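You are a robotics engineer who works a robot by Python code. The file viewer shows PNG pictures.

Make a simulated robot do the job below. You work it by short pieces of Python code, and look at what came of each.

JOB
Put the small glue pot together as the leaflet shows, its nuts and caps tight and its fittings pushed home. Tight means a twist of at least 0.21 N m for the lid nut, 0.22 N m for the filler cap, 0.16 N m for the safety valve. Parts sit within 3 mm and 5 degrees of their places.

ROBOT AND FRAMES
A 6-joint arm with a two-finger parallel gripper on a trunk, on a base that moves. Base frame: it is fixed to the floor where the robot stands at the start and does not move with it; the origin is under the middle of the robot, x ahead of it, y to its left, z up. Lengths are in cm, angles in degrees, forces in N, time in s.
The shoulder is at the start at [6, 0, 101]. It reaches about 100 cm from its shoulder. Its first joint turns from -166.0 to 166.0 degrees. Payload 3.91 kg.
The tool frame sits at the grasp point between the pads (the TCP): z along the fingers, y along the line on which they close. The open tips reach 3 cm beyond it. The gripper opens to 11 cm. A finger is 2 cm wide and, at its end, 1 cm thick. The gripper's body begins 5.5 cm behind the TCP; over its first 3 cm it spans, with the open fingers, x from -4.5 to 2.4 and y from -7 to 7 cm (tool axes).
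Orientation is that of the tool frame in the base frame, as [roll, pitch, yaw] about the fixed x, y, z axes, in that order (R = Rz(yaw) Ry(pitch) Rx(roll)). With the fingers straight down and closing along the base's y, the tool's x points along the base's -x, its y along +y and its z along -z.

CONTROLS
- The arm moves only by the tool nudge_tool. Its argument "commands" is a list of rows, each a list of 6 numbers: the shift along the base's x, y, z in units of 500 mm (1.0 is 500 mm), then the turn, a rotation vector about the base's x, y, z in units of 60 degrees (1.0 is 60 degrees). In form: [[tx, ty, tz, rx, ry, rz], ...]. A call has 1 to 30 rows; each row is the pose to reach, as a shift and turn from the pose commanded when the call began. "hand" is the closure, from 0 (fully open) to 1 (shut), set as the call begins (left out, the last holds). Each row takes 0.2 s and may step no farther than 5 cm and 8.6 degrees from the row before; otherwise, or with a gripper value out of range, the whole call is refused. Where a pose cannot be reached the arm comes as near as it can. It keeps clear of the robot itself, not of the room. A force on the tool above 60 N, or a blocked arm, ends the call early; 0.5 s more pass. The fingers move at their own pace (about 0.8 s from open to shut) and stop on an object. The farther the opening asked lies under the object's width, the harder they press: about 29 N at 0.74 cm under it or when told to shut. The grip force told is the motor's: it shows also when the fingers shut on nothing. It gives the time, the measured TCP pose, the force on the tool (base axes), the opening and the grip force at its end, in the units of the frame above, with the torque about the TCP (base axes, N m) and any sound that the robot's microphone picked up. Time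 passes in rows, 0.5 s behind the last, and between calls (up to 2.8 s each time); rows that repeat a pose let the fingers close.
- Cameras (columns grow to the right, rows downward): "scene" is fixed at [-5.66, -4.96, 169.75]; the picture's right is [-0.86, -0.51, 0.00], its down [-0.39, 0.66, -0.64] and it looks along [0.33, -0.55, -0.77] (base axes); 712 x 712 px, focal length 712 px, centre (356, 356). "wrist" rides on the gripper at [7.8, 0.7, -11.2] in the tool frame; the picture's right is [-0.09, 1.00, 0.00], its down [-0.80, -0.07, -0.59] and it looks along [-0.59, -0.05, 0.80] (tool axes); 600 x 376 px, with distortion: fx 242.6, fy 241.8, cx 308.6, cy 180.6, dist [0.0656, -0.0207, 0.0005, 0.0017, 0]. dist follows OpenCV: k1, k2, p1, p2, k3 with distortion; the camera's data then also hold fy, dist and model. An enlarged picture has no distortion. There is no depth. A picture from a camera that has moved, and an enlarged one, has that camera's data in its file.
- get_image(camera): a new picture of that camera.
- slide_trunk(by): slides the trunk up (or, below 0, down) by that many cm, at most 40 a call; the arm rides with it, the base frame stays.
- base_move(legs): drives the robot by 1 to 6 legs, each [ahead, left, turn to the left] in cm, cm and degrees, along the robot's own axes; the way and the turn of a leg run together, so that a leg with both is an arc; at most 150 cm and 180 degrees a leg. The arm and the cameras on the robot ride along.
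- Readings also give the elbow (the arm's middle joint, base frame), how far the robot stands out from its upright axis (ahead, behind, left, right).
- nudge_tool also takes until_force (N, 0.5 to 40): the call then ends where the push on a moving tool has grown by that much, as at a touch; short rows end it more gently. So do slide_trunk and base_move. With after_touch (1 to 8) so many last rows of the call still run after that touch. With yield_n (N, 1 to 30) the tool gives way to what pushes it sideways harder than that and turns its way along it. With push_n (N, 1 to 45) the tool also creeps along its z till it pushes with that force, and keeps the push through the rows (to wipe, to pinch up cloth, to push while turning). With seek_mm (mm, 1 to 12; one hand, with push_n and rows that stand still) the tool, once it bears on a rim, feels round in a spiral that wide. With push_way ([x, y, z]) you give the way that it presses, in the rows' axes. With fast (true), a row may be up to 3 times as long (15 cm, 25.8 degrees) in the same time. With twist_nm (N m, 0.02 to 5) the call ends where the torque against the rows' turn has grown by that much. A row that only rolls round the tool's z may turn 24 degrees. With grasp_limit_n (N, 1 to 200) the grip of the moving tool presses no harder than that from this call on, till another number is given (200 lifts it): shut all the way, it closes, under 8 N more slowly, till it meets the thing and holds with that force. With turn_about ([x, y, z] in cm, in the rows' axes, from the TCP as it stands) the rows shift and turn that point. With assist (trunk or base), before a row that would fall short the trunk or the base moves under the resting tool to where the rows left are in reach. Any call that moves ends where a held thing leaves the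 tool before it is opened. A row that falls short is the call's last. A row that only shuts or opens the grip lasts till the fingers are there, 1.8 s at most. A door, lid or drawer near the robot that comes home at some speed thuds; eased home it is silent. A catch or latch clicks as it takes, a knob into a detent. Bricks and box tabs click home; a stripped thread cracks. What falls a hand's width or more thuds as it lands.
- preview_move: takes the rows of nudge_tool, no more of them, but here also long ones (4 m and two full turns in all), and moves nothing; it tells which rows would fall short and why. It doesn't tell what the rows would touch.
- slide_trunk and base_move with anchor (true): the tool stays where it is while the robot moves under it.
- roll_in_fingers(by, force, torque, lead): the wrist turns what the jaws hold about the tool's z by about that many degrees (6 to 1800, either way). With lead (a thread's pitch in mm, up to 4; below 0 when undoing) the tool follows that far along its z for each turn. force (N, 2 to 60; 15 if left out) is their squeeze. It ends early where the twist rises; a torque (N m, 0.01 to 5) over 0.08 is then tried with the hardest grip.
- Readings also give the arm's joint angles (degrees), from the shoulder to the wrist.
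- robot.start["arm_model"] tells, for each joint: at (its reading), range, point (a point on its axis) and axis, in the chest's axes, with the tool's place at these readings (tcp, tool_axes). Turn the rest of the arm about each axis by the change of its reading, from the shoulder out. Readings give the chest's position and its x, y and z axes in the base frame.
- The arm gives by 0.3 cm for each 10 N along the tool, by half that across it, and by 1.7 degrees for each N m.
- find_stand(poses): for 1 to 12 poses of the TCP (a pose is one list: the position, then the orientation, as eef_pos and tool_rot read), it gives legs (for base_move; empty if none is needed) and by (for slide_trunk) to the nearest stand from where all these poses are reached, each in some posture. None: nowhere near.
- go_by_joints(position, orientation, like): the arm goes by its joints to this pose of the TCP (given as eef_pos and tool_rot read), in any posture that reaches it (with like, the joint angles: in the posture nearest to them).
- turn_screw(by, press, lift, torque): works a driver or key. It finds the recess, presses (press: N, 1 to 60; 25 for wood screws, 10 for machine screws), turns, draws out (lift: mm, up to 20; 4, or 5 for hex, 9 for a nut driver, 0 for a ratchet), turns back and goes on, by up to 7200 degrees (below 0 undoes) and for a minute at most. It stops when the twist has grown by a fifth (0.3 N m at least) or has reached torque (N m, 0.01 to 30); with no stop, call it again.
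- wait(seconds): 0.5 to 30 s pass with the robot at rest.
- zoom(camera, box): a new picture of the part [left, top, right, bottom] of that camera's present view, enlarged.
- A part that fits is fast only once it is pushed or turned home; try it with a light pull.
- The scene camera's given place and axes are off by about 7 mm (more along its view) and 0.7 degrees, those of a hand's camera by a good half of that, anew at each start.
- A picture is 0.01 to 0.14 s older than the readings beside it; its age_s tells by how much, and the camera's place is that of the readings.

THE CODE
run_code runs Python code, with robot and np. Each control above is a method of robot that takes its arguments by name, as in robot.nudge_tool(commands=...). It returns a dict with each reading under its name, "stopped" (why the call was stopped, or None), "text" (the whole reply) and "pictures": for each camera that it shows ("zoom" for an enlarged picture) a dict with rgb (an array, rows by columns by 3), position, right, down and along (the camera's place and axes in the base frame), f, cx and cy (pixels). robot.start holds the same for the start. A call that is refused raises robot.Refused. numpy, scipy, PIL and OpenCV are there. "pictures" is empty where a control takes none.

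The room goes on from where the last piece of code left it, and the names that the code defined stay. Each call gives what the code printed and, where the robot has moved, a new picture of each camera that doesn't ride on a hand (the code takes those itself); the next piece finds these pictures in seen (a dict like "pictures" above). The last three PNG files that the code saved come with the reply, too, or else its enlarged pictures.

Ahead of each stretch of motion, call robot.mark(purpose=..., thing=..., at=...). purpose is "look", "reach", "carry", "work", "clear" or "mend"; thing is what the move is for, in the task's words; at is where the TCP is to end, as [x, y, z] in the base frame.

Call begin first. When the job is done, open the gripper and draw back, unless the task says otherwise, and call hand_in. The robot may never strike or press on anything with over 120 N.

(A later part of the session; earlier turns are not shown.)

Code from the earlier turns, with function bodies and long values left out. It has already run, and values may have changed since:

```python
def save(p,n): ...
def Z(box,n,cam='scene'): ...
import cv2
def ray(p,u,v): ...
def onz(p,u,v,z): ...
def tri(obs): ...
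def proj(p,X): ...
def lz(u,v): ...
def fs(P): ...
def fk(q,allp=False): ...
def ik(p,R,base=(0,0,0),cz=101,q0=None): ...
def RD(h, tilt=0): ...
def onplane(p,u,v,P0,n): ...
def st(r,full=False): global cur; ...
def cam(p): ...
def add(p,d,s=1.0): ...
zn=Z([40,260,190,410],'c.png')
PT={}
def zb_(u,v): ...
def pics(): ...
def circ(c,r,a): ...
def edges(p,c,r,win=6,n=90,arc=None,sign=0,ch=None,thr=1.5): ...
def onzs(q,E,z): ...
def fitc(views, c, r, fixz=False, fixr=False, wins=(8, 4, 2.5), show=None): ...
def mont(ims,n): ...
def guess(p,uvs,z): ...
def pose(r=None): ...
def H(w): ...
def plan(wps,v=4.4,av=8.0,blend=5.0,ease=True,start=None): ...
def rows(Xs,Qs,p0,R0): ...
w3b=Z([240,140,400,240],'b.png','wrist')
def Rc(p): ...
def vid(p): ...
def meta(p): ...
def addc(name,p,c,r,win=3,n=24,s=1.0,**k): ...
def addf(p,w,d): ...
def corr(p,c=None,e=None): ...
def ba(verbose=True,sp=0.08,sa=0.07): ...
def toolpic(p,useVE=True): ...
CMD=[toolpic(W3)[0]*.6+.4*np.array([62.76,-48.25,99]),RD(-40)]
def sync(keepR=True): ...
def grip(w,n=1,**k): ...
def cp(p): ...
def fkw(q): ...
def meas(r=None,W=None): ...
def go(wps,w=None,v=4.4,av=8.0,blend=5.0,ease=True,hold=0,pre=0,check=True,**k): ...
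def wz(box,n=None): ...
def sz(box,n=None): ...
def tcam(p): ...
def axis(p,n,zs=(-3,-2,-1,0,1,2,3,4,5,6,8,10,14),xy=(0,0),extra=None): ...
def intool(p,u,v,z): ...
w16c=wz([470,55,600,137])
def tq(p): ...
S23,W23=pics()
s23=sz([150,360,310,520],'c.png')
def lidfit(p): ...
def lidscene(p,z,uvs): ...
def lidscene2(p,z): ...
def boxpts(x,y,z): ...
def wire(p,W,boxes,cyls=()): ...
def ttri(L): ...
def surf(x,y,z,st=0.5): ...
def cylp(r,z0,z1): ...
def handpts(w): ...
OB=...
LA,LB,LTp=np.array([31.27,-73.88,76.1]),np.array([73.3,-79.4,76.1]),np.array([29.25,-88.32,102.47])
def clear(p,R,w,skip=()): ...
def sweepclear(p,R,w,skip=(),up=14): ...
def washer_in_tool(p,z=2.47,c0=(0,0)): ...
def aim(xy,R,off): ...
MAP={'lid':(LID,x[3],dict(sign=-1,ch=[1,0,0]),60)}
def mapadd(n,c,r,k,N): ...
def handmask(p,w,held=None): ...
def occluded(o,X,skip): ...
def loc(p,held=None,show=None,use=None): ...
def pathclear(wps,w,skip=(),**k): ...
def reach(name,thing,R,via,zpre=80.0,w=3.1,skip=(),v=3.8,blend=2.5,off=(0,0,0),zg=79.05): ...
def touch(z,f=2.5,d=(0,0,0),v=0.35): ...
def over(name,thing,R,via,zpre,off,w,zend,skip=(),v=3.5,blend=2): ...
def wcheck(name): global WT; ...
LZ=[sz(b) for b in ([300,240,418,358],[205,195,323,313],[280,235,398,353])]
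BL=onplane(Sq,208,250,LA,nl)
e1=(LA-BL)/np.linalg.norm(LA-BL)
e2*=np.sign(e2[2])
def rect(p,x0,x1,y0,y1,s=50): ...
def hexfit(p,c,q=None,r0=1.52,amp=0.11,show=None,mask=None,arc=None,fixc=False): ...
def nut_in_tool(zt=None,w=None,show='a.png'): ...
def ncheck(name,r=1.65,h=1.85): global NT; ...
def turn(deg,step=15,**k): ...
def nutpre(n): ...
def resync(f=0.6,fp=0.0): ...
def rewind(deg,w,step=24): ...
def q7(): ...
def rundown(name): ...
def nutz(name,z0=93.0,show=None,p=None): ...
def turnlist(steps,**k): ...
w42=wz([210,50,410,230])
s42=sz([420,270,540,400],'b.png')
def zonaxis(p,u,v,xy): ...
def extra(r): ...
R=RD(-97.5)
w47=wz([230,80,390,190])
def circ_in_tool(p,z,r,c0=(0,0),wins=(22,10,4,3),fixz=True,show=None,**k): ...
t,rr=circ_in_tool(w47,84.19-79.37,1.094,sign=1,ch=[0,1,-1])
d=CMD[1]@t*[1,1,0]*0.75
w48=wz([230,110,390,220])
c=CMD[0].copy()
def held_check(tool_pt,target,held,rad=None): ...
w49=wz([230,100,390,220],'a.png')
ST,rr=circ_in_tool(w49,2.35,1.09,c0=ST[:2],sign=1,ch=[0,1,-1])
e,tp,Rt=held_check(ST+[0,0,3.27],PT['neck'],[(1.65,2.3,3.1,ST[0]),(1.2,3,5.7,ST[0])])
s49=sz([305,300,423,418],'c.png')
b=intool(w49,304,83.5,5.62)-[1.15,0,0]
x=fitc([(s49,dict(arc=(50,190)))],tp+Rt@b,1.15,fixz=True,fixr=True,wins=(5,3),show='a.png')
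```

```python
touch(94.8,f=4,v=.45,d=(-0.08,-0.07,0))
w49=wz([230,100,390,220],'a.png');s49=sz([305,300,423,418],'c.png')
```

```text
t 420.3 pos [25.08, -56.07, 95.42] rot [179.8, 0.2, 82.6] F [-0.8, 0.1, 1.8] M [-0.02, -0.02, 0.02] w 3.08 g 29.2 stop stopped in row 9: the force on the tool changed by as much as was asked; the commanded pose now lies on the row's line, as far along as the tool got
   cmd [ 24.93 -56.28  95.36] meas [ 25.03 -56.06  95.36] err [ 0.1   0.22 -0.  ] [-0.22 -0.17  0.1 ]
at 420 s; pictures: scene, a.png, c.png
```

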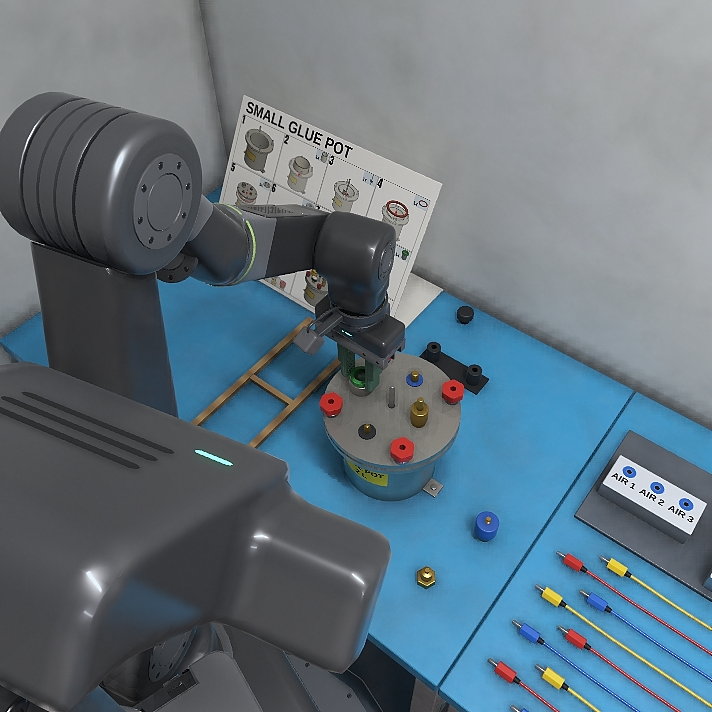

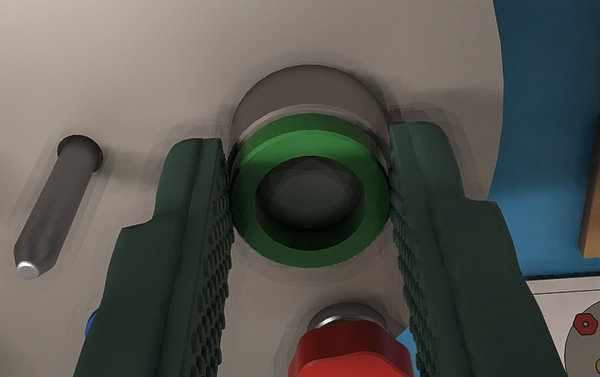

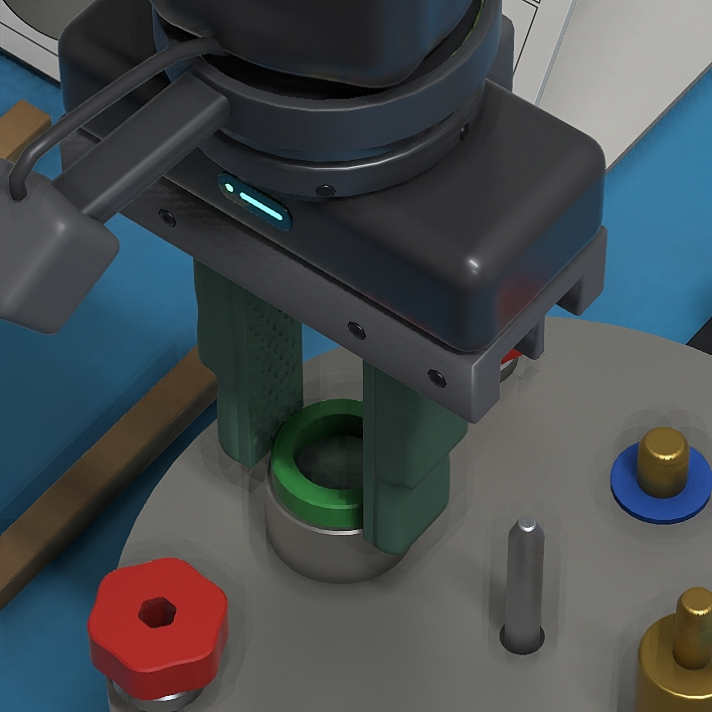

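```python
import inspect
print(MAP)
p=wz([110,0,510,251],'a.png')
```

```text
{'lid': (array([ 19.93, -55.78,  90.23]), np.float64(9.48427927041661), {'sign': -1, 'ch': [1, 0, 0]}, 60), 'neck': (array([ 25.08, -56.45,  92.23]), np.float64(1.2442626215450165), {'sign': 0}, 20), 'boss': (array([ 15.47, -55.2 ,  91.23]), np.float64(0.45324611736150533), {'sign': 1}, 14), 'blue': (array([ 19.22, -61.23,  90.33]), np.float64(1.2338558640648207), {'sign': 1, 'ch': [1, 0, 0]}, 20), 'black': (array([ 20.65, -50.34,  90.33]), np.float64(1.2349465587192676), {'sign': 1}, 20)}
at 420 s; pictures: a.png
```

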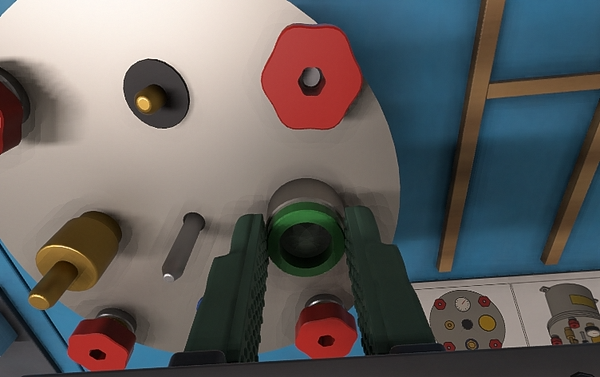

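```python
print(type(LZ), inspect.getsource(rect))
s=robot.get_image(camera='scene')['pictures']['scene'];save(s,'a.png')
for n,P in dict(gauge=[74.3,-52,78],cap=[26.2,-40.3,78],knob=PT['knob'],reg=PT['regtop']).items(): print(n,proj(corr(s),P))
print(proj(corr(s),np.array([LA,LB,LTp])))
```

```text
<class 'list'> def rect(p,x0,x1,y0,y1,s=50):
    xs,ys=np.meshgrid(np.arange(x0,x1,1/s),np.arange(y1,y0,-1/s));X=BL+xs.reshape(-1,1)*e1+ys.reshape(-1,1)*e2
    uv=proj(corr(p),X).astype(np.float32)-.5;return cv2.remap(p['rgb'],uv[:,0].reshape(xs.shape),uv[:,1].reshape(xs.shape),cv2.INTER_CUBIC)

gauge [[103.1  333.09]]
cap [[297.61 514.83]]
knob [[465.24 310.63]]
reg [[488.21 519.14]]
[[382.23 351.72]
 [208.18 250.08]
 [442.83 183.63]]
at 420 s; pictures: a.png
```

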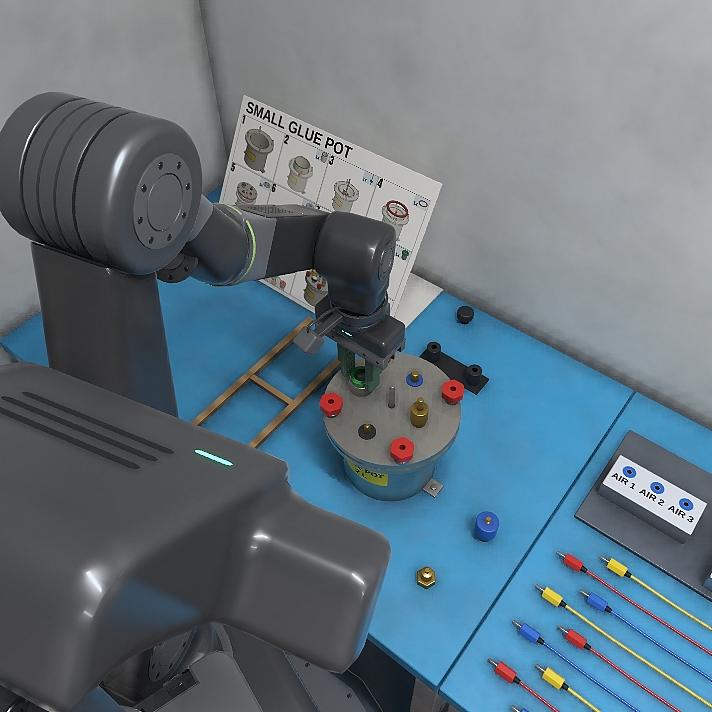

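```python
print(len(LZ),[z['rgb'].shape for z in LZ], np.linalg.norm(np.array(LA)-np.array(LB)), BL,e1,e2)
mont(LZ[:2],'a.png');mont(LZ[2:4],'b.png')
if len(LZ)>4: mont(LZ[4:6],'c.png')
```

```text
3 [(712, 712, 3), (712, 712, 3), (712, 712, 3)] 42.390934172296795 [ 73.35 -79.4   76.09] [-0.99  0.13  0.  ] [-0.06 -0.48  0.88]
at 420 s; pictures: a.png, b.png
```

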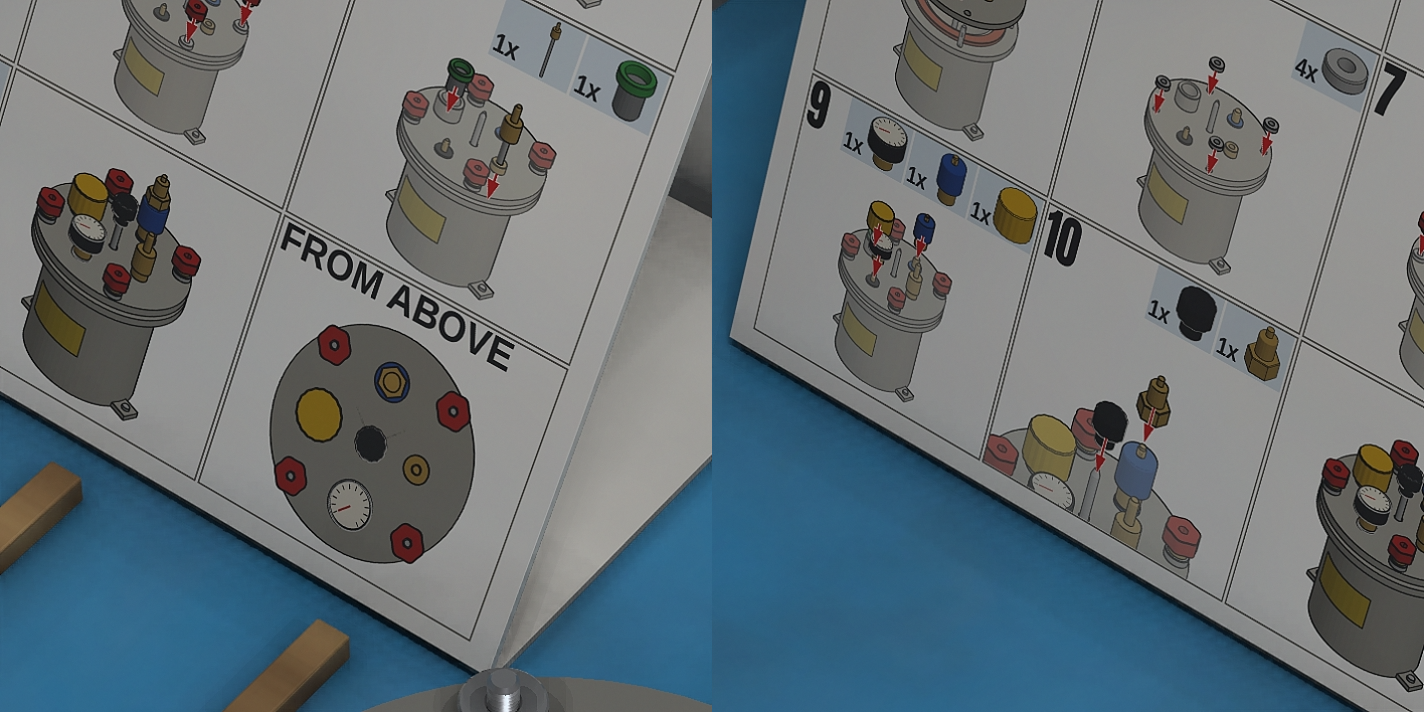

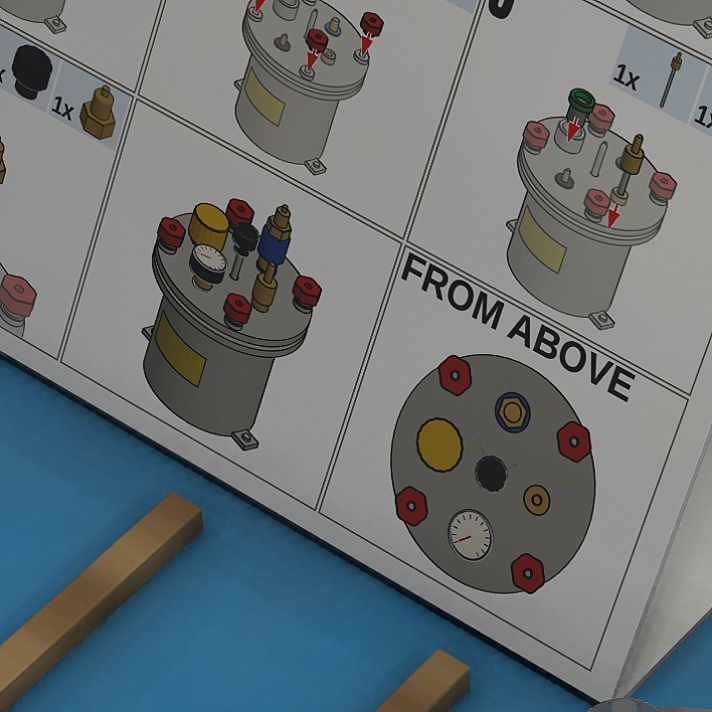

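```python
cands={}
for k,v in list(globals().items()):
    if isinstance(v,dict) and 'rgb' in v and 'position' in v:
        try:
            q=corr(v);res=[]
            for n,P in dict(gauge=[74.3,-52,79],cap=[26.2,-40.3,78],knob=PT['knob']).items():
                P=np.array(P,float);d=(P-q['position'])@q['along']
                if d<=0: continue
                u,vv=proj(q,P)[0];Hh,Ww=v['rgb'].shape[:2]
                if 10<u<Ww-10 and 10<vv<Hh-10: res.append((n,int(u),int(vv),round(q['f']/d,1)))
            if res: print(k,res,np.round(q['position'],0))
        except Exception as e: pass
```

```text
S0 [('gauge', 101, 329, np.float64(5.8)), ('cap', 297, 514, np.float64(7.1)), ('knob', 465, 310, np.float64(5.8))] [ -6.  -5. 170.]
W0 [('gauge', 217, 219, np.float64(3.7))] [ 29. -24. 126.]
wb [('gauge', 423, 259, np.float64(10.5))] [ 29. -24. 126.]
zl [('cap', 656, 688, np.float64(31.5))] [ -6.  -5. 170.]
zc [('gauge', 160, 322, np.float64(9.9))] [ 29. -24. 126.]
S1 [('gauge', 101, 329, np.float64(5.8)), ('cap', 297, 514, np.float64(7.1)), ('knob', 465, 310, np.float64(5.8))] [ -6.  -5. 170.]
W1 [('gauge', 372, 207, np.float64(3.8)), ('knob', 95, 124, np.float64(4.9))] [ 29. -41. 126.]
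w1b [('gauge', 345, 254, np.float64(12.6))] [ 29. -41. 126.]
w1h [('knob', 250, 312, np.float64(12.7))] [ 29. -41. 126.]
zr [('knob', 201, 156, np.float64(17.8))] [ -6.  -5. 170.]
zn [('gauge', 291, 328, np.float64(27.6))] [ -6.  -5. 170.]
Sc [('gauge', 101, 329, np.float64(5.8)), ('cap', 297, 514, np.float64(7.1)), ('knob', 465, 310, np.float64(5.8))] [ -6.  -5. 170.]
S2 [('gauge', 101, 329, np.float64(5.8)), ('cap', 297, 514, np.float64(7.1)), ('knob', 465, 310, np.float64(5.8))] [ -6.  -5. 170.]
W2 [('gauge', 358, 184, np.float64(4.1)), ('knob', 39, 51, np.float64(5.8))] [ 38. -45. 126.]
w2a [('gauge', 372, 253, np.float64(12.5))] [ 38. -45. 126.]
w2k [('knob', 105, 144, np.float64(15.9))] [ 38. -45. 126.]
S3 [('gauge', 101, 329, np.float64(5.8)), ('cap', 297, 514, np.float64(7.1)), ('knob', 465, 310, np.float64(5.8))] [ -6.  -5. 170.]
W3 [('gauge', 347, 161, np.float64(6.9))] [ 57. -43. 109.]
w3a [('gauge', 387, 345, np.float64(16.1))] [ 57. -43. 109.]
w3b [('gauge', 403, 82, np.float64(25.9))] [ 57. -43. 109.]
fr [('gauge', 21, 219, np.float64(41.2))] [ 57. -43. 109.]
fs3 [('gauge', 364, 588, np.float64(34.6))] [ -6.  -5. 170.]
W [('gauge', 358, 184, np.float64(4.1)), ('knob', 39, 51, np.float64(5.8))] [ 38. -45. 126.]
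S4 [('gauge', 101, 329, np.float64(5.8)), ('cap', 297, 514, np.float64(7.1)), ('knob', 465, 310, np.float64(5.8))] [ -6.  -5. 170.]
W4 [('gauge', 357, 205, np.float64(8.6)), ('knob', 133, 159, np.float64(12.0))] [ 57. -43. 100.]
S5 [('gauge', 101, 329, np.float64(5.8)), ('cap', 297, 514, np.float64(7.1)), ('knob', 465, 310, np.float64(5.8))] [ -6.  -5. 170.]
W5 [('gauge', 353, 190, np.float64(8.1))] [ 57. -43. 103.]
q [('cap', 151, 60, np.float64(16.1))] [ 33. -47. 104.]
S6 [('gauge', 101, 329, np.float64(5.8)), ('cap', 297, 514, np.float64(7.1)), ('knob', 465, 310, np.float64(5.8))] [ -6.  -5. 170.]
W6 [('knob', 349, 213, np.float64(4.5))] [ 21. -48. 118.]
s6 [('knob', 619, 77, np.float64(21.6))] [ -6.  -5. 170.]
S7 [('gauge', 101, 329, np.float64(5.8)), ('cap', 297, 514, np.float64(7.1)), ('knob', 465, 310, np.float64(5.8))] [ -6.  -5. 170.]
W7 [('knob', 349, 229, np.float64(4.9))] [ 21. -48. 114.]
S8 [('gauge', 101, 329, np.float64(5.8)), ('cap', 297, 514, np.float64(7.1)), ('knob', 465, 310, np.float64(5.8))] [ -6.  -5. 170.]
W8 [('knob', 363, 291, np.float64(6.1))] [ 21. -48. 101.]
S9 [('gauge', 101, 329, np.float64(5.8)), ('cap', 297, 514, np.float64(7.1)), ('knob', 465, 310, np.float64(5.8))] [ -6.  -5. 170.]
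W9 [('knob', 294, 151, np.float64(6.9))] [ 22. -69. 110.]
w9a [('knob', 273, 266, np.float64(17.5))] [ 22. -69. 110.]
s9 [('knob', 376, 358, np.float64(22.8))] [ -6.  -5. 170.]
w10 [('knob', 266, 255, np.float64(19.1))] [ 22. -69. 104.]
w11 [('knob', 272, 280, np.float64(15.4))] [ 22. -69. 104.]
w12 [('knob', 274, 243, np.float64(13.6))] [ 22. -69. 108.]
s12 [('knob', 376, 358, np.float64(22.8))] [ -6.  -5. 170.]
s13 [('knob', 619, 77, np.float64(21.6))] [ -6.  -5. 170.]
S16 [('gauge', 101, 329, np.float64(5.8)), ('cap', 297, 514, np.float64(7.1)), ('knob', 465, 310, np.float64(5.8))] [ -6.  -5. 170.]
W16 [('gauge', 531, 94, np.float64(12.9))] [ 58. -60.  98.]
w16c [('gauge', 287, 183, np.float64(60.5))] [ 58. -60.  98.]
S23 [('gauge', 101, 329, np.float64(5.8)), ('cap', 297, 514, np.float64(7.1)), ('knob', 465, 310, np.float64(5.8))] [ -6.  -5. 170.]
W23 [('cap', 33, 66, np.float64(14.0)), ('knob', 234, 353, np.float64(5.5))] [ 45. -40.  97.]
s23 [('cap', 656, 688, np.float64(31.5))] [ -6.  -5. 170.]
s26 [('knob', 635, 40, np.float64(22.2))] [ -6.  -5. 170.]
s27 [('knob', 635, 40, np.float64(22.2))] [ -6.  -5. 170.]
s28 [('knob', 623, 322, np.float64(20.5))] [ -6.  -5. 170.]
S29 [('gauge', 101, 329, np.float64(5.8)), ('cap', 297, 514, np.float64(7.1)), ('knob', 465, 310, np.float64(5.8))] [ -6.  -5. 170.]
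W29 [('cap', 251, 304, np.float64(6.5))] [ 20. -78.  97.]
s29 [('knob', 496, 249, np.float64(17.8))] [ -6.  -5. 170.]
s30 [('knob', 517, 180, np.float64(20.5))] [ -6.  -5. 170.]
w32 [('cap', 218, 333, np.float64(9.5))] [ 28. -70. 105.]
s32 [('knob', 621, 75, np.float64(21.0))] [ -6.  -5. 170.]
S35 [('gauge', 101, 329, np.float64(5.8)), ('cap', 297, 514, np.float64(7.1)), ('knob', 465, 310, np.float64(5.8))] [ -6.  -5. 170.]
Sq [('gauge', 101, 329, np.float64(5.8)), ('cap', 297, 514, np.float64(7.1)), ('knob', 465, 310, np.float64(5.8))] [ -6.  -5. 170.]
w40 [('knob', 462, 215, np.float64(17.7))] [ 17. -68. 107.]
s40 [('knob', 275, 222, np.float64(31.5))] [ -6.  -5. 170.]
w41 [('knob', 461, 276, np.float64(17.9))] [ 17. -68. 102.]
w42 [('knob', 441, 227, np.float64(15.7))] [ 17. -68. 107.]
s42 [('knob', 275, 222, np.float64(31.5))] [ -6.  -5. 170.]
s [('gauge', 101, 329, np.float64(5.8)), ('cap', 297, 514, np.float64(7.1)), ('knob', 465, 310, np.float64(5.8))] [ -6.  -5. 170.]
at 420 s; pictures: none, as the robot has not moved
```

```python
def crop(p,u,v,r,s=3):
    im=np.pad(p['rgb'],((r,r),(r,r),(0,0)))[v:v+2*r,u:u+2*r];return cv2.resize(im,None,fx=s,fy=s,interpolation=cv2.INTER_CUBIC)
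mont([w16c,crop(zn,291,328,100,2),crop(w3b,403,100,100,2)],'a.png')
mont([crop(s23,656,660,100,2),crop(W23,33,66,66,3),crop(s42,275,222,100,2),crop(w42,441,227,66,3)],'b.png')
```

```text
at 420 s; pictures: a.png, b.png
```

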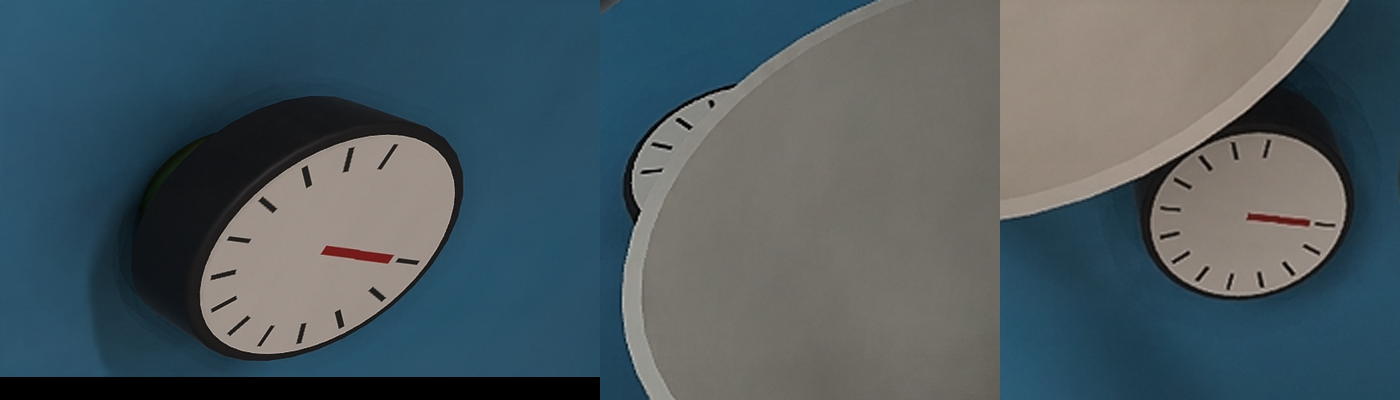

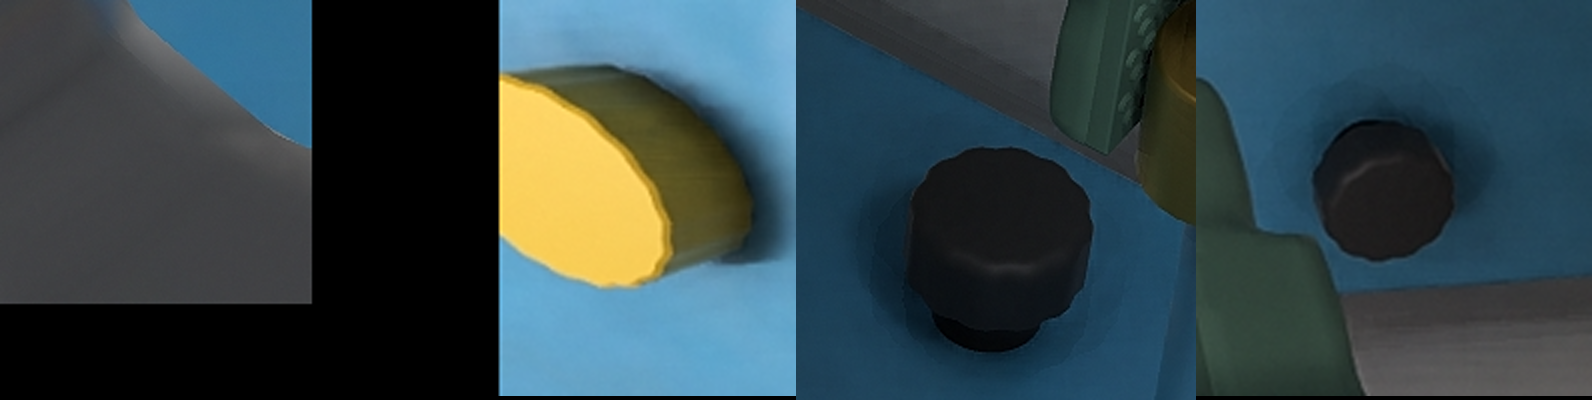

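```python
def w3uv(x,y): return (303+(x-1000)/2,0+y/2)
c1=tri([(w16c,323,250),(w3b,*w3uv(1248,216))]) if 0 else None
def tri2(vs):
    A=np.zeros((3,3));b=np.zeros(3)
    for p,u,v in vs:
        o,d=ray(corr(p),u,v);d=d/np.linalg.norm(d);M=np.eye(3)-np.outer(d,d);A+=M;b+=M@o
    X=np.linalg.solve(A,b);return X,[np.round(proj(corr(p),X)[0]-[u,v],1) for p,u,v in vs]
c1,e=tri2([(w16c,323,250),(w3b,*w3uv(1248,216))]);print(c1,e)
c2,e=tri2([(w16c,418,262),(w3b,*w3uv(1335,225))]);print(c2,e)
for p,a,b in[(w16c,(323,250),(418,262)),(w3b,w3uv(1248,216),w3uv(1335,225))]:
    d=onz(corr(p),*b,c1[2])-onz(corr(p),*a,c1[2]);print(np.degrees(np.arctan2(d[1],d[0])),np.linalg.norm(d))
x=fitc([(w16c,dict(sign=-1)),(w3b,dict(sign=-1))],c1,1.85,wins=(10,4,3),show='a.png')
```

```text
[ 75.75 -52.03  79.21] [array([-0. , -0.1]), array([0., 0.])]
[ 77.12 -50.95  79.22] [array([-0., -0.]), array([0., 0.])]
38.31136629321245 1.7513925435813982
38.05452114319058 1.7425872734121544
circle [75.756, -52.034, 79.232, 1.899] n [90, 90] med 0.01
at 420 s; pictures: a.png
```

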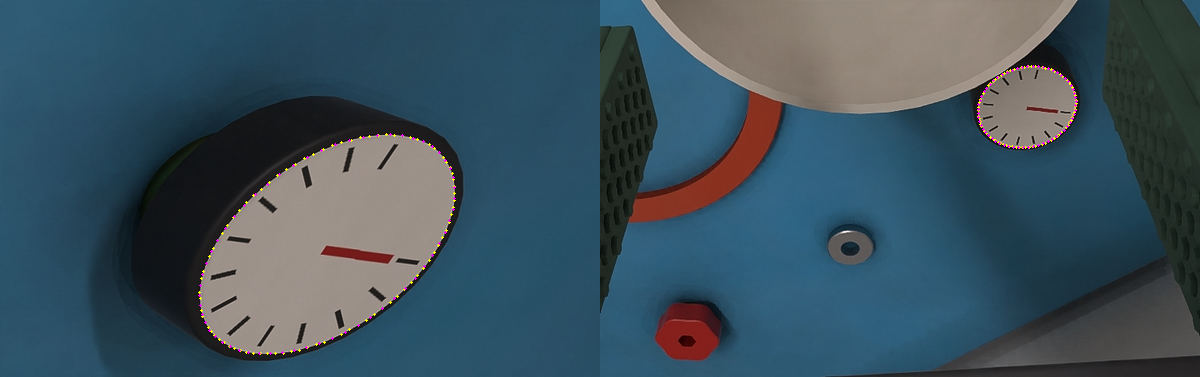

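```python
PT['gauge']=np.array([75.756,-52.034,79.23])
robot.mark(purpose='clear',thing='strainer',at=[25.0,-56.1,100.0])
grip(4.2)
p=wz([240,100,400,200],'a.png');s=sz([330,350,400,420],'b.png')
pf=wz([110,0,510,251]);tp,Rt,q=loc(pf,None,'c.png',use=('lid','blue','black'))
```

```text
t 421.1 pos [25.09, -56.03, 95.46] rot [179.8, 0.1, 82.6] F [0.4, 0.5, -0.2] M [-0.03, -0.03, -0.02] w 4.15 g 0.1 stop None
loc [ 25.11 -56.06  95.41] rot [ 0.  0. -0.] vs meas [ 0.07 -0.04  0.01] {'lid': 21, 'black': 36} med 0.013
at 421 s; pictures: scene, a.png, b.png, c.png
```

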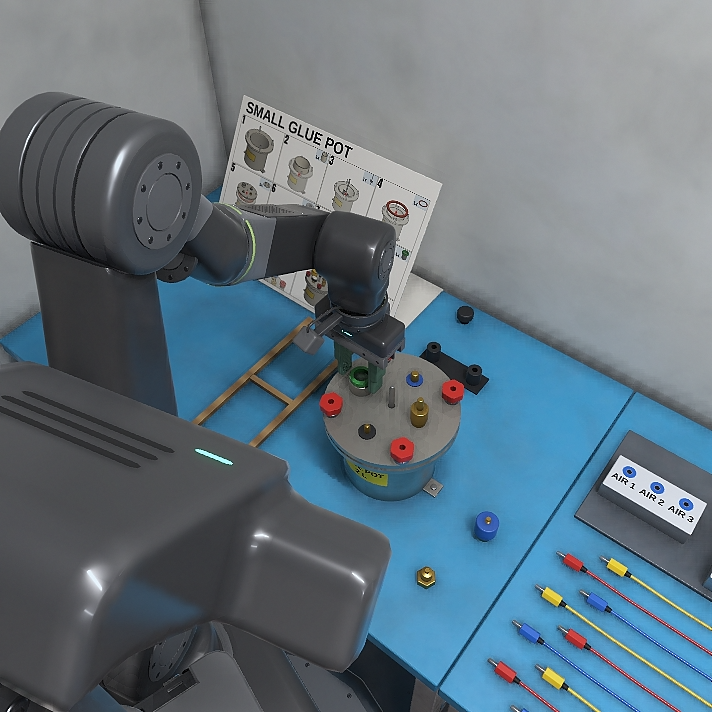

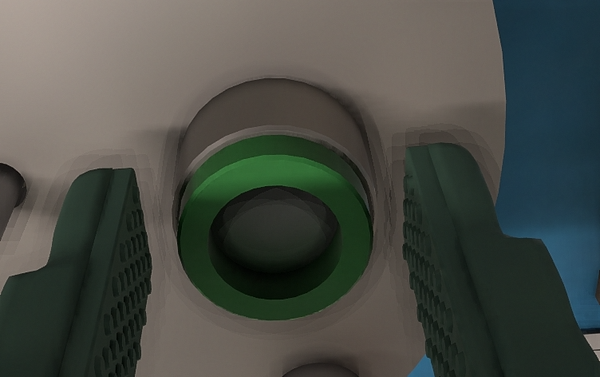

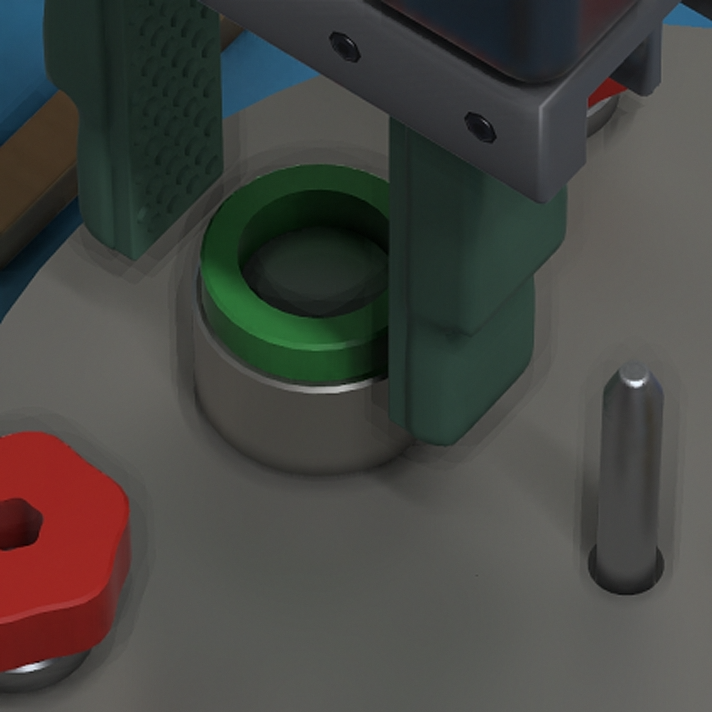

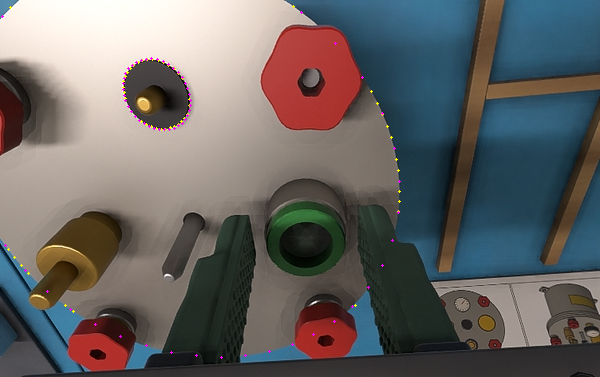

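```python
OB['neck']=(PT['neck'][:2].copy(),1.8,90,92.95)
OB['gauge']=(PT['gauge'][:2].copy(),2.05,76,79.25)
Rg=RD(-97.5)
c=CMD[0].copy()
via=lambda T:[([c[0],c[1],99.0],Rg),([c[0]+14,c[1]+1,99.5],Rg),([T[0],T[1],88.5],Rg)]
T=aim(PT['gauge'],Rg,np.zeros(3));wps=via(T)+[([T[0],T[1],83.2],Rg)]
Xs,Qs,_,_=plan(wps,start=CMD,v=3.8,blend=2.5)
print([round(clear(x,q.as_matrix(),w_,('neck',))[0],1) for x,q,w_ in zip(Xs,Qs,[5.2]*40)])
reach('gauge','gauge',Rg,via,zpre=83.2,w=5.2,skip=('neck',),zg=80.9)
p=wz([200,90,440,240]);axis(p,'a.png');x=fitc([(p,dict(sign=-1))],PT['gauge'],1.9,fixr=True,wins=(15,6,3),show='b.png');print(x[:3]-meas())
```

```text
Traceback (most recent call last):
  File "code145", line 8, in <module>
    print([round(clear(x,q.as_matrix(),w_,('neck',))[0],1) for x,q,w_ in zip(Xs,Qs,[5.2]*40)])
           ~~~~~^^^^^^^^^^^^^^^^^^^^^^^^^^^^^^^^^^^^^^^^^^
TypeError: type tuple doesn't define __round__ method
at 421 s; pictures: none, as the robot has not moved
```

```python
print([clear(x,q.as_matrix(),5.2,('neck',))[0] for x,q in zip(Xs,Qs)][:8])
```

```text
[(0.97, 'shaft'), (2.95, 'shaft'), (4.1, 'studpp'), (5.2, 'studpp'), (7.68, 'lid'), (9.94, 'lid'), (12.64, 'lid'), (15.76, 'lid')]
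at 421 s; pictures: none, as the robot has not moved
```

```python
reach('gauge','gauge',Rg,via,zpre=83.2,w=5.2,skip=('neck',),zg=80.9)
p=wz([200,90,440,240]);axis(p,'a.png');x=fitc([(p,dict(sign=-1))],PT['gauge'],1.9,fixr=True,wins=(15,6,3),show='b.png');print(x[:3]-meas())
```

```text
clearance ((0.97, 'shaft'), 0)
t 425.8 pos [75.88, -51.87, 83.04] rot [179.8, 0.1, 82.6] F [0.4, -0.2, -0.7] M [-0.03, -0.02, -0.04] w 5.16 g 0.1 stop None
   cmd [ 75.66 -52.11  83.2 ] meas [ 75.94 -51.89  83.05] err [ 0.28  0.23 -0.15] [-0.13 -0.19  0.1 ]
circle [75.842, -51.913, 79.239, 1.9] n [90] med 0.02
[-0.09 -0.03 -3.81]
at 426 s; pictures: scene, a.png, b.png
```

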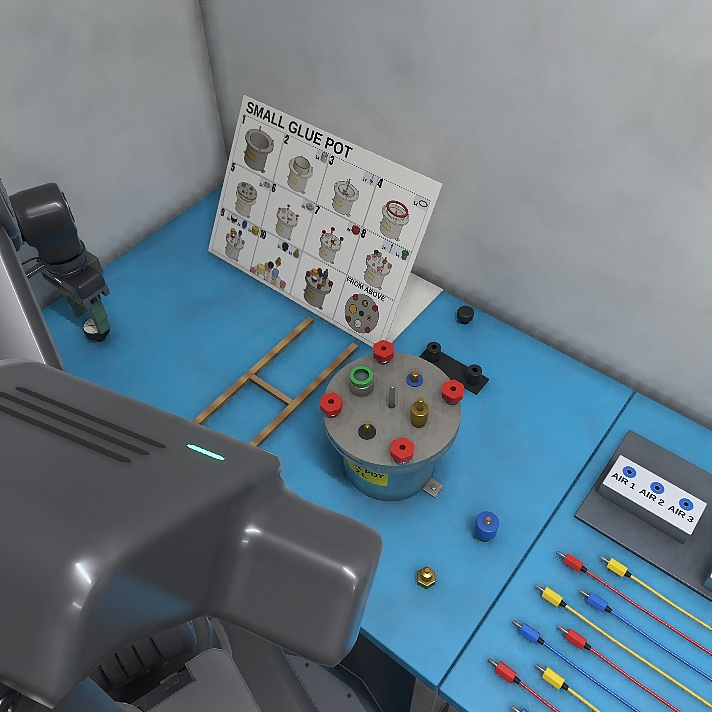

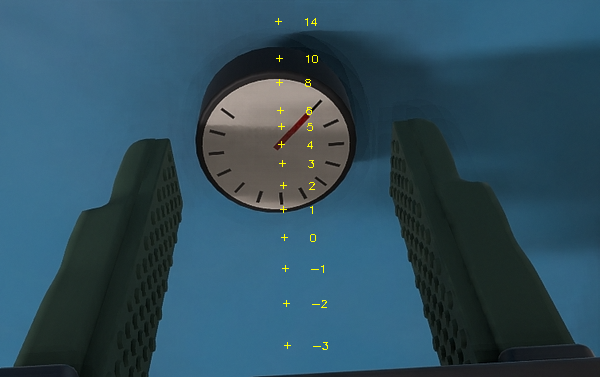

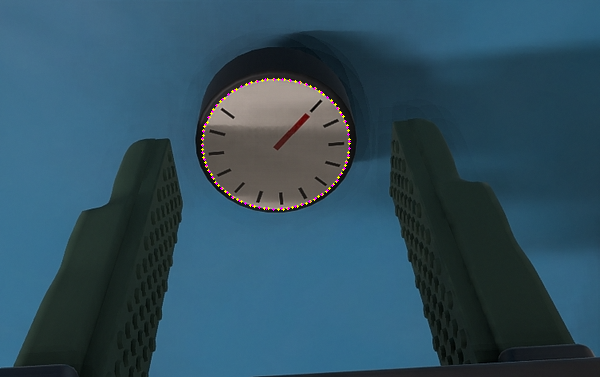

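```python
q=corr(p);dirc=(q['position'][:2]-x[:2]);dirc/=np.linalg.norm(dirc)
print(zonaxis(p,277,47,x[:2]+2.05*dirc),zonaxis(p,277,72,x[:2]+2.05*dirc))
c=CMD[0]+[-0.06,-0.02,0]
go([np.r_[c[:2],80.85]],v=0.9,blend=.1)
grip(0)
p=wz([200,90,440,240]);axis(p,'a.png');g_t,_=circ_in_tool(p,1.6,1.9,fixz=False,sign=-1,show='b.png');print(g_t)
```

```text
(np.float64(77.5), array([ 0.07, -0.01])) (np.float64(79.177), array([ 0.05, -0.01]))
t 427.1 pos [75.74, -51.99, 80.83] rot [179.9, 0.1, 82.6] F [-0.1, -0.3, 0.5] M [-0.04, -0.03, 0.03] w 5.16 g 0.0 stop None
   cmd [ 75.6  -52.13  80.85] meas [ 75.7  -51.95  80.92] err [0.1  0.18 0.07] [-0.11 -0.09  0.1 ]
t 428.1 pos [75.76, -51.95, 80.87] rot [179.9, 0.0, 82.6] F [0.1, 0.0, -0.3] M [0.03, 0.0, -0.03] w 4.01 g 29.1 stop None
circle [75.627, -52.068, 79.109, 1.9] n [90] med 0.24
[0.07 0.02 1.74]
at 428 s; pictures: scene, a.png, b.png
```

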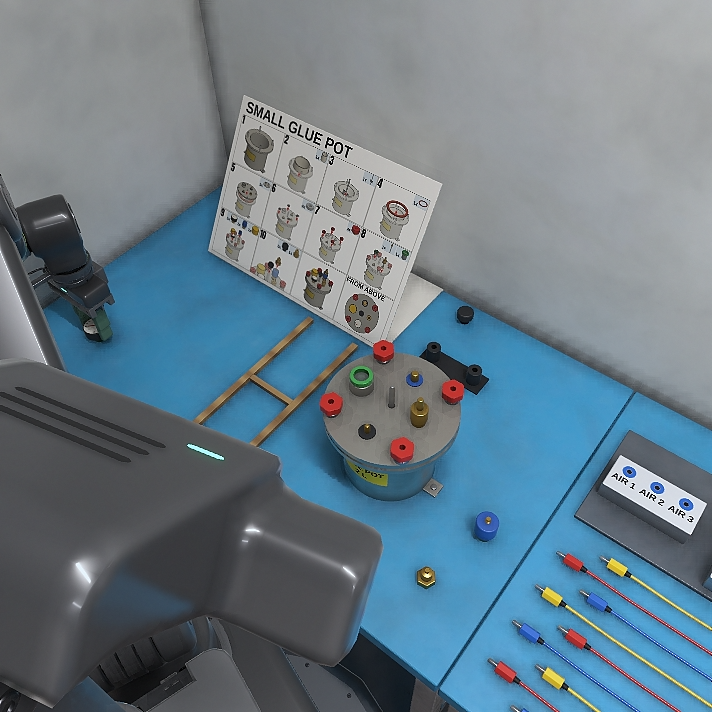

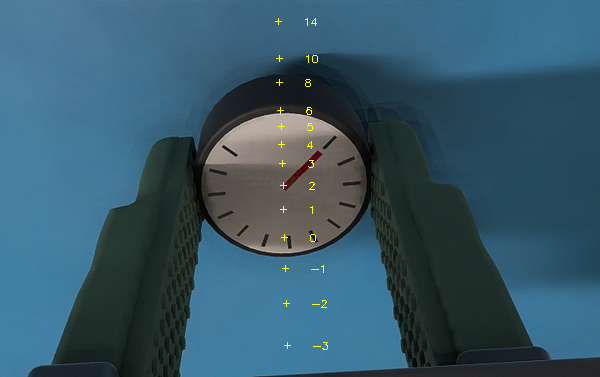

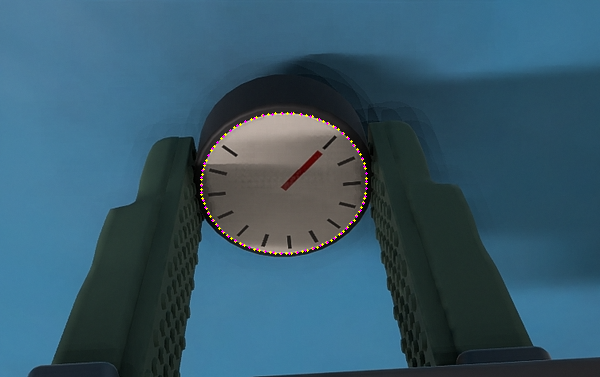

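```python
del OB['gauge']
PT['black']=np.array([20.65,-50.34,91.75])
c=CMD[0].copy();Rg2=RD(-98.0)
via=lambda T:[([c[0],c[1],85.5],Rg),([T[0]+17,T[1],99.6],Rg2),([T[0],T[1],99.6],Rg2)]
over('black','gauge',Rg2,via,97.45,np.array([0.07,0.02,0]),4.0,95.15,v=3.6)
p=wz([200,90,440,240]);axis(p,'a.png');g_t,_=circ_in_tool(p,1.74,1.9,c0=(0.07,0.02),fixz=False,sign=-1,wins=(10,4,3));print(g_t)
if 'boss' in MAP: del MAP['boss']
if 'neck' in MAP: del MAP['neck']
s=sz([335,385,405,455],'c.png')
pf=wz([110,0,510,251]);save(pf,'b.png')
```

```text
clearance ((2.07, 'studmp'), 19)
t 433.1 pos [20.72, -50.16, 97.3] rot [-179.9, 0.2, 82.2] F [0.3, -0.5, -0.2] M [0.0, 0.02, 0.02] w 4.01 g 29.4 stop None
   cmd [ 20.52 -50.49  97.45] meas [ 20.69 -50.13  97.38] err [ 0.17  0.35 -0.07] [-0.18  0.13  0.2 ]
circle [20.552, -50.425, 95.71, 1.9] n [90] med 0.03
[0.07 0.02 1.74]
at 433 s; pictures: scene, a.png, c.png, b.png
```

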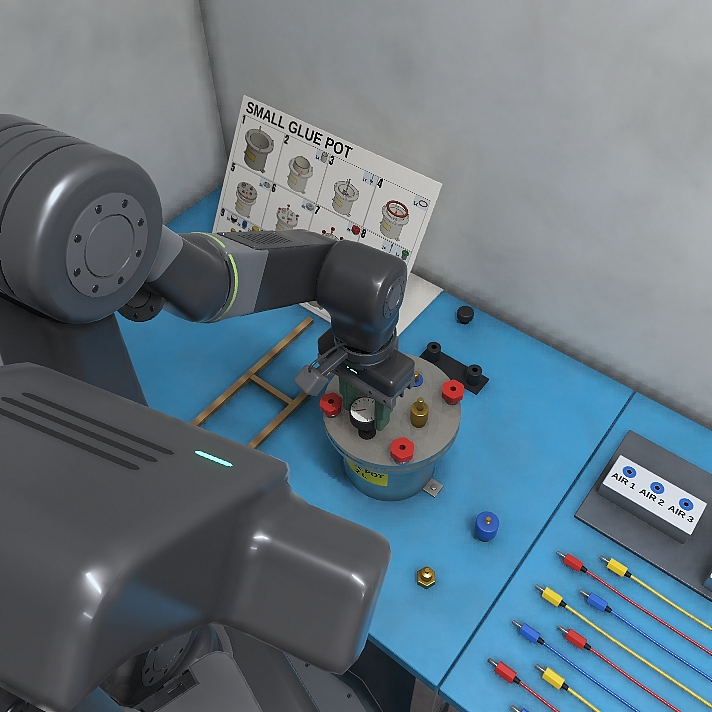

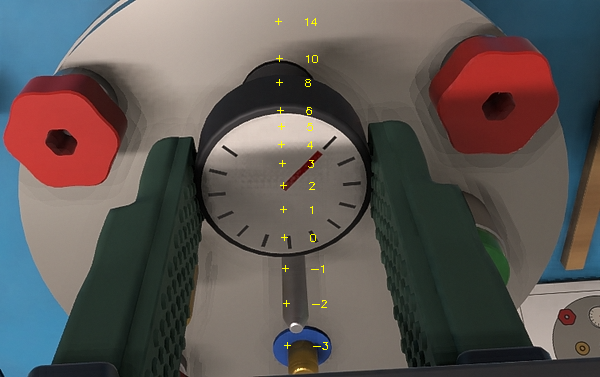

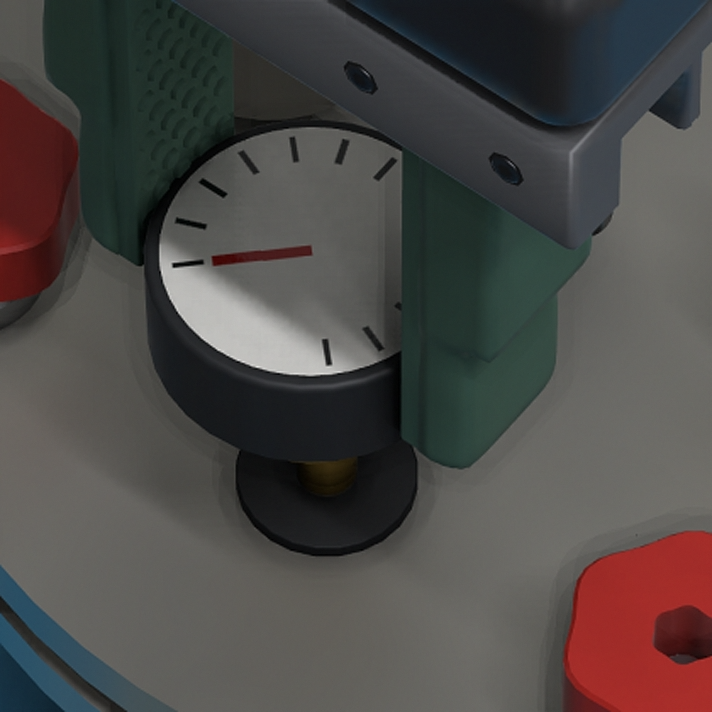

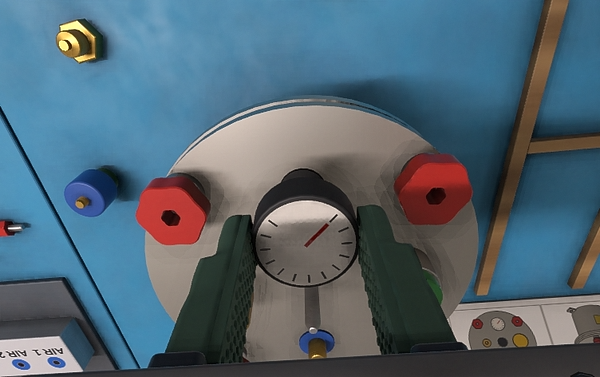

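```python
wr2=wz([130,80,230,170],'c.png');wv2=wz([130,0,230,63])
tp,Rt,q=loc(pf,[(2.1,1.7,4.9,0.07)],'b.png')
print('gauge base - stub',tp+Rt@[0.07,0.02,4.85]-PT['black'])
# scene: dial vs disc
xd=fitc([(s,dict(sign=1,arc=(0,190)))],[20.65,-50.34,90.33],1.235,fixz=True,wins=(25,8,4),show='a.png')
xg=fitc([(s,dict(sign=-1,arc=(-50,130)))],[20.7,-50.1,tp[2]-1.74],1.9,fixz=True,wins=(25,8,4))
print(xg-xd)
```

```text
loc [ 20.72 -50.17  97.39] rot [-0. -0.  0.] vs meas [ 0.03 -0.03  0.01] {'lid': 42} med 0.004
gauge base - stub [0.09 0.22 0.79]
circle [20.613, -50.277, 90.33, 1.195] n [86] med 0.27
circle [20.751, -50.093, 95.645, 1.89] n [90] med 0.24
[0.14 0.18 5.32 0.7 ]
at 433 s; pictures: c.png, b.png, a.png
```

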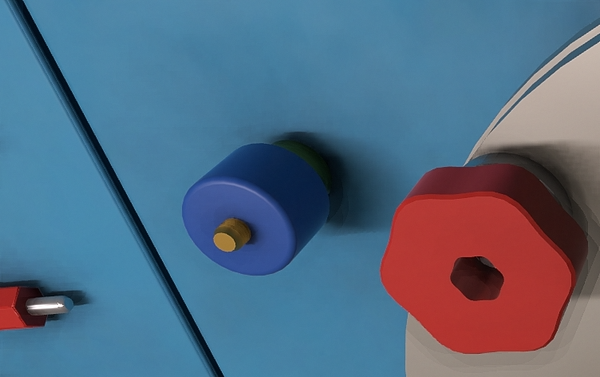

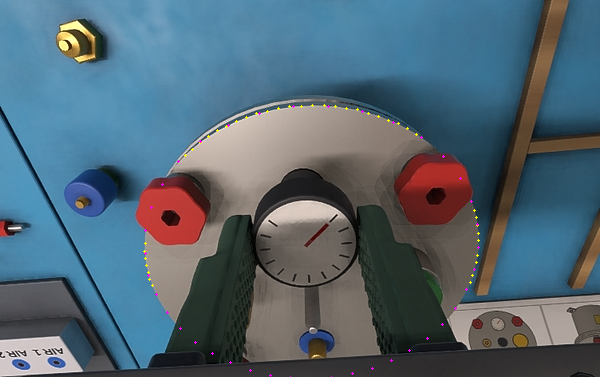

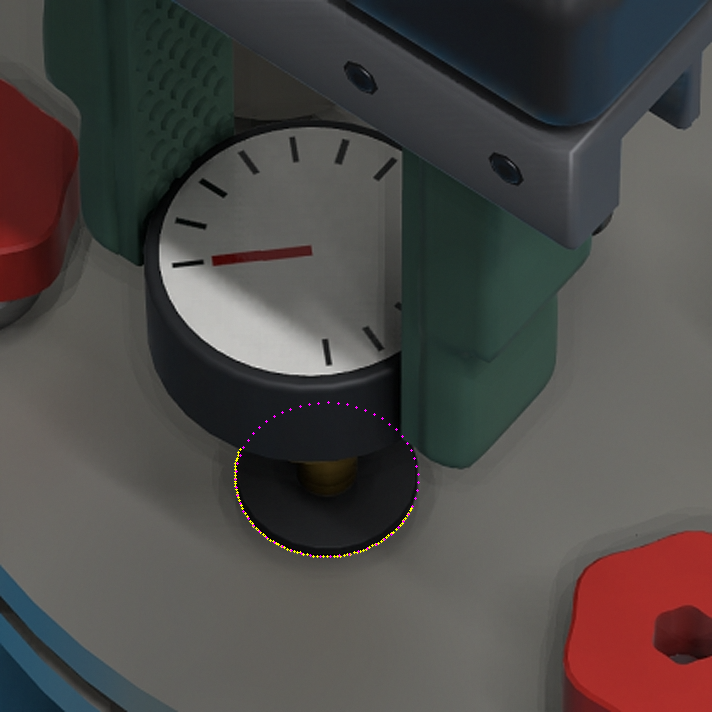

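```python
robot.mark(purpose='carry',thing='gauge',at=[20.63,-50.4,95.15])
r=touch(94.9,f=4,d=(-0.05,-0.11,0),v=0.35)
print(r['text'].split('\n')[-1])
d,tp,Rt=held_check(np.array([0.07,0.02,4.85]),np.array([20.65,-50.34,90.33]),[(2.1,1.7,4.9,0.07)])
s=sz([335,385,405,455],'c.png')
```

```text
t 435.2 pos [20.56, -50.21, 95.47] rot [179.9, 0.1, 82.1] F [-2.4, 0.8, -3.1] M [0.01, -0.11, 0.05] w 4.01 g 28.7 stop stopped in row 8: the force on the tool changed by as much as was asked; the commanded pose now lies on the row's line, as far along as the tool got
   cmd [ 20.47 -50.6   95.45] meas [ 20.56 -50.31  95.45] err [0.09 0.29 0.  ] [-0.11 -0.09  0.1 ]
stopped in row 8: the force on the tool changed by as much as was asked; the commanded pose now lies on the row's line, as far along as the tool got
loc [ 20.64 -50.39  95.38] rot [ 0.   -0.01  0.  ] vs meas [ 0.08 -0.08 -0.07] {'lid': 38} med 0.004
part-target [0.02 0.   0.2 ]
at 435 s; pictures: scene, b.png, c.png
```

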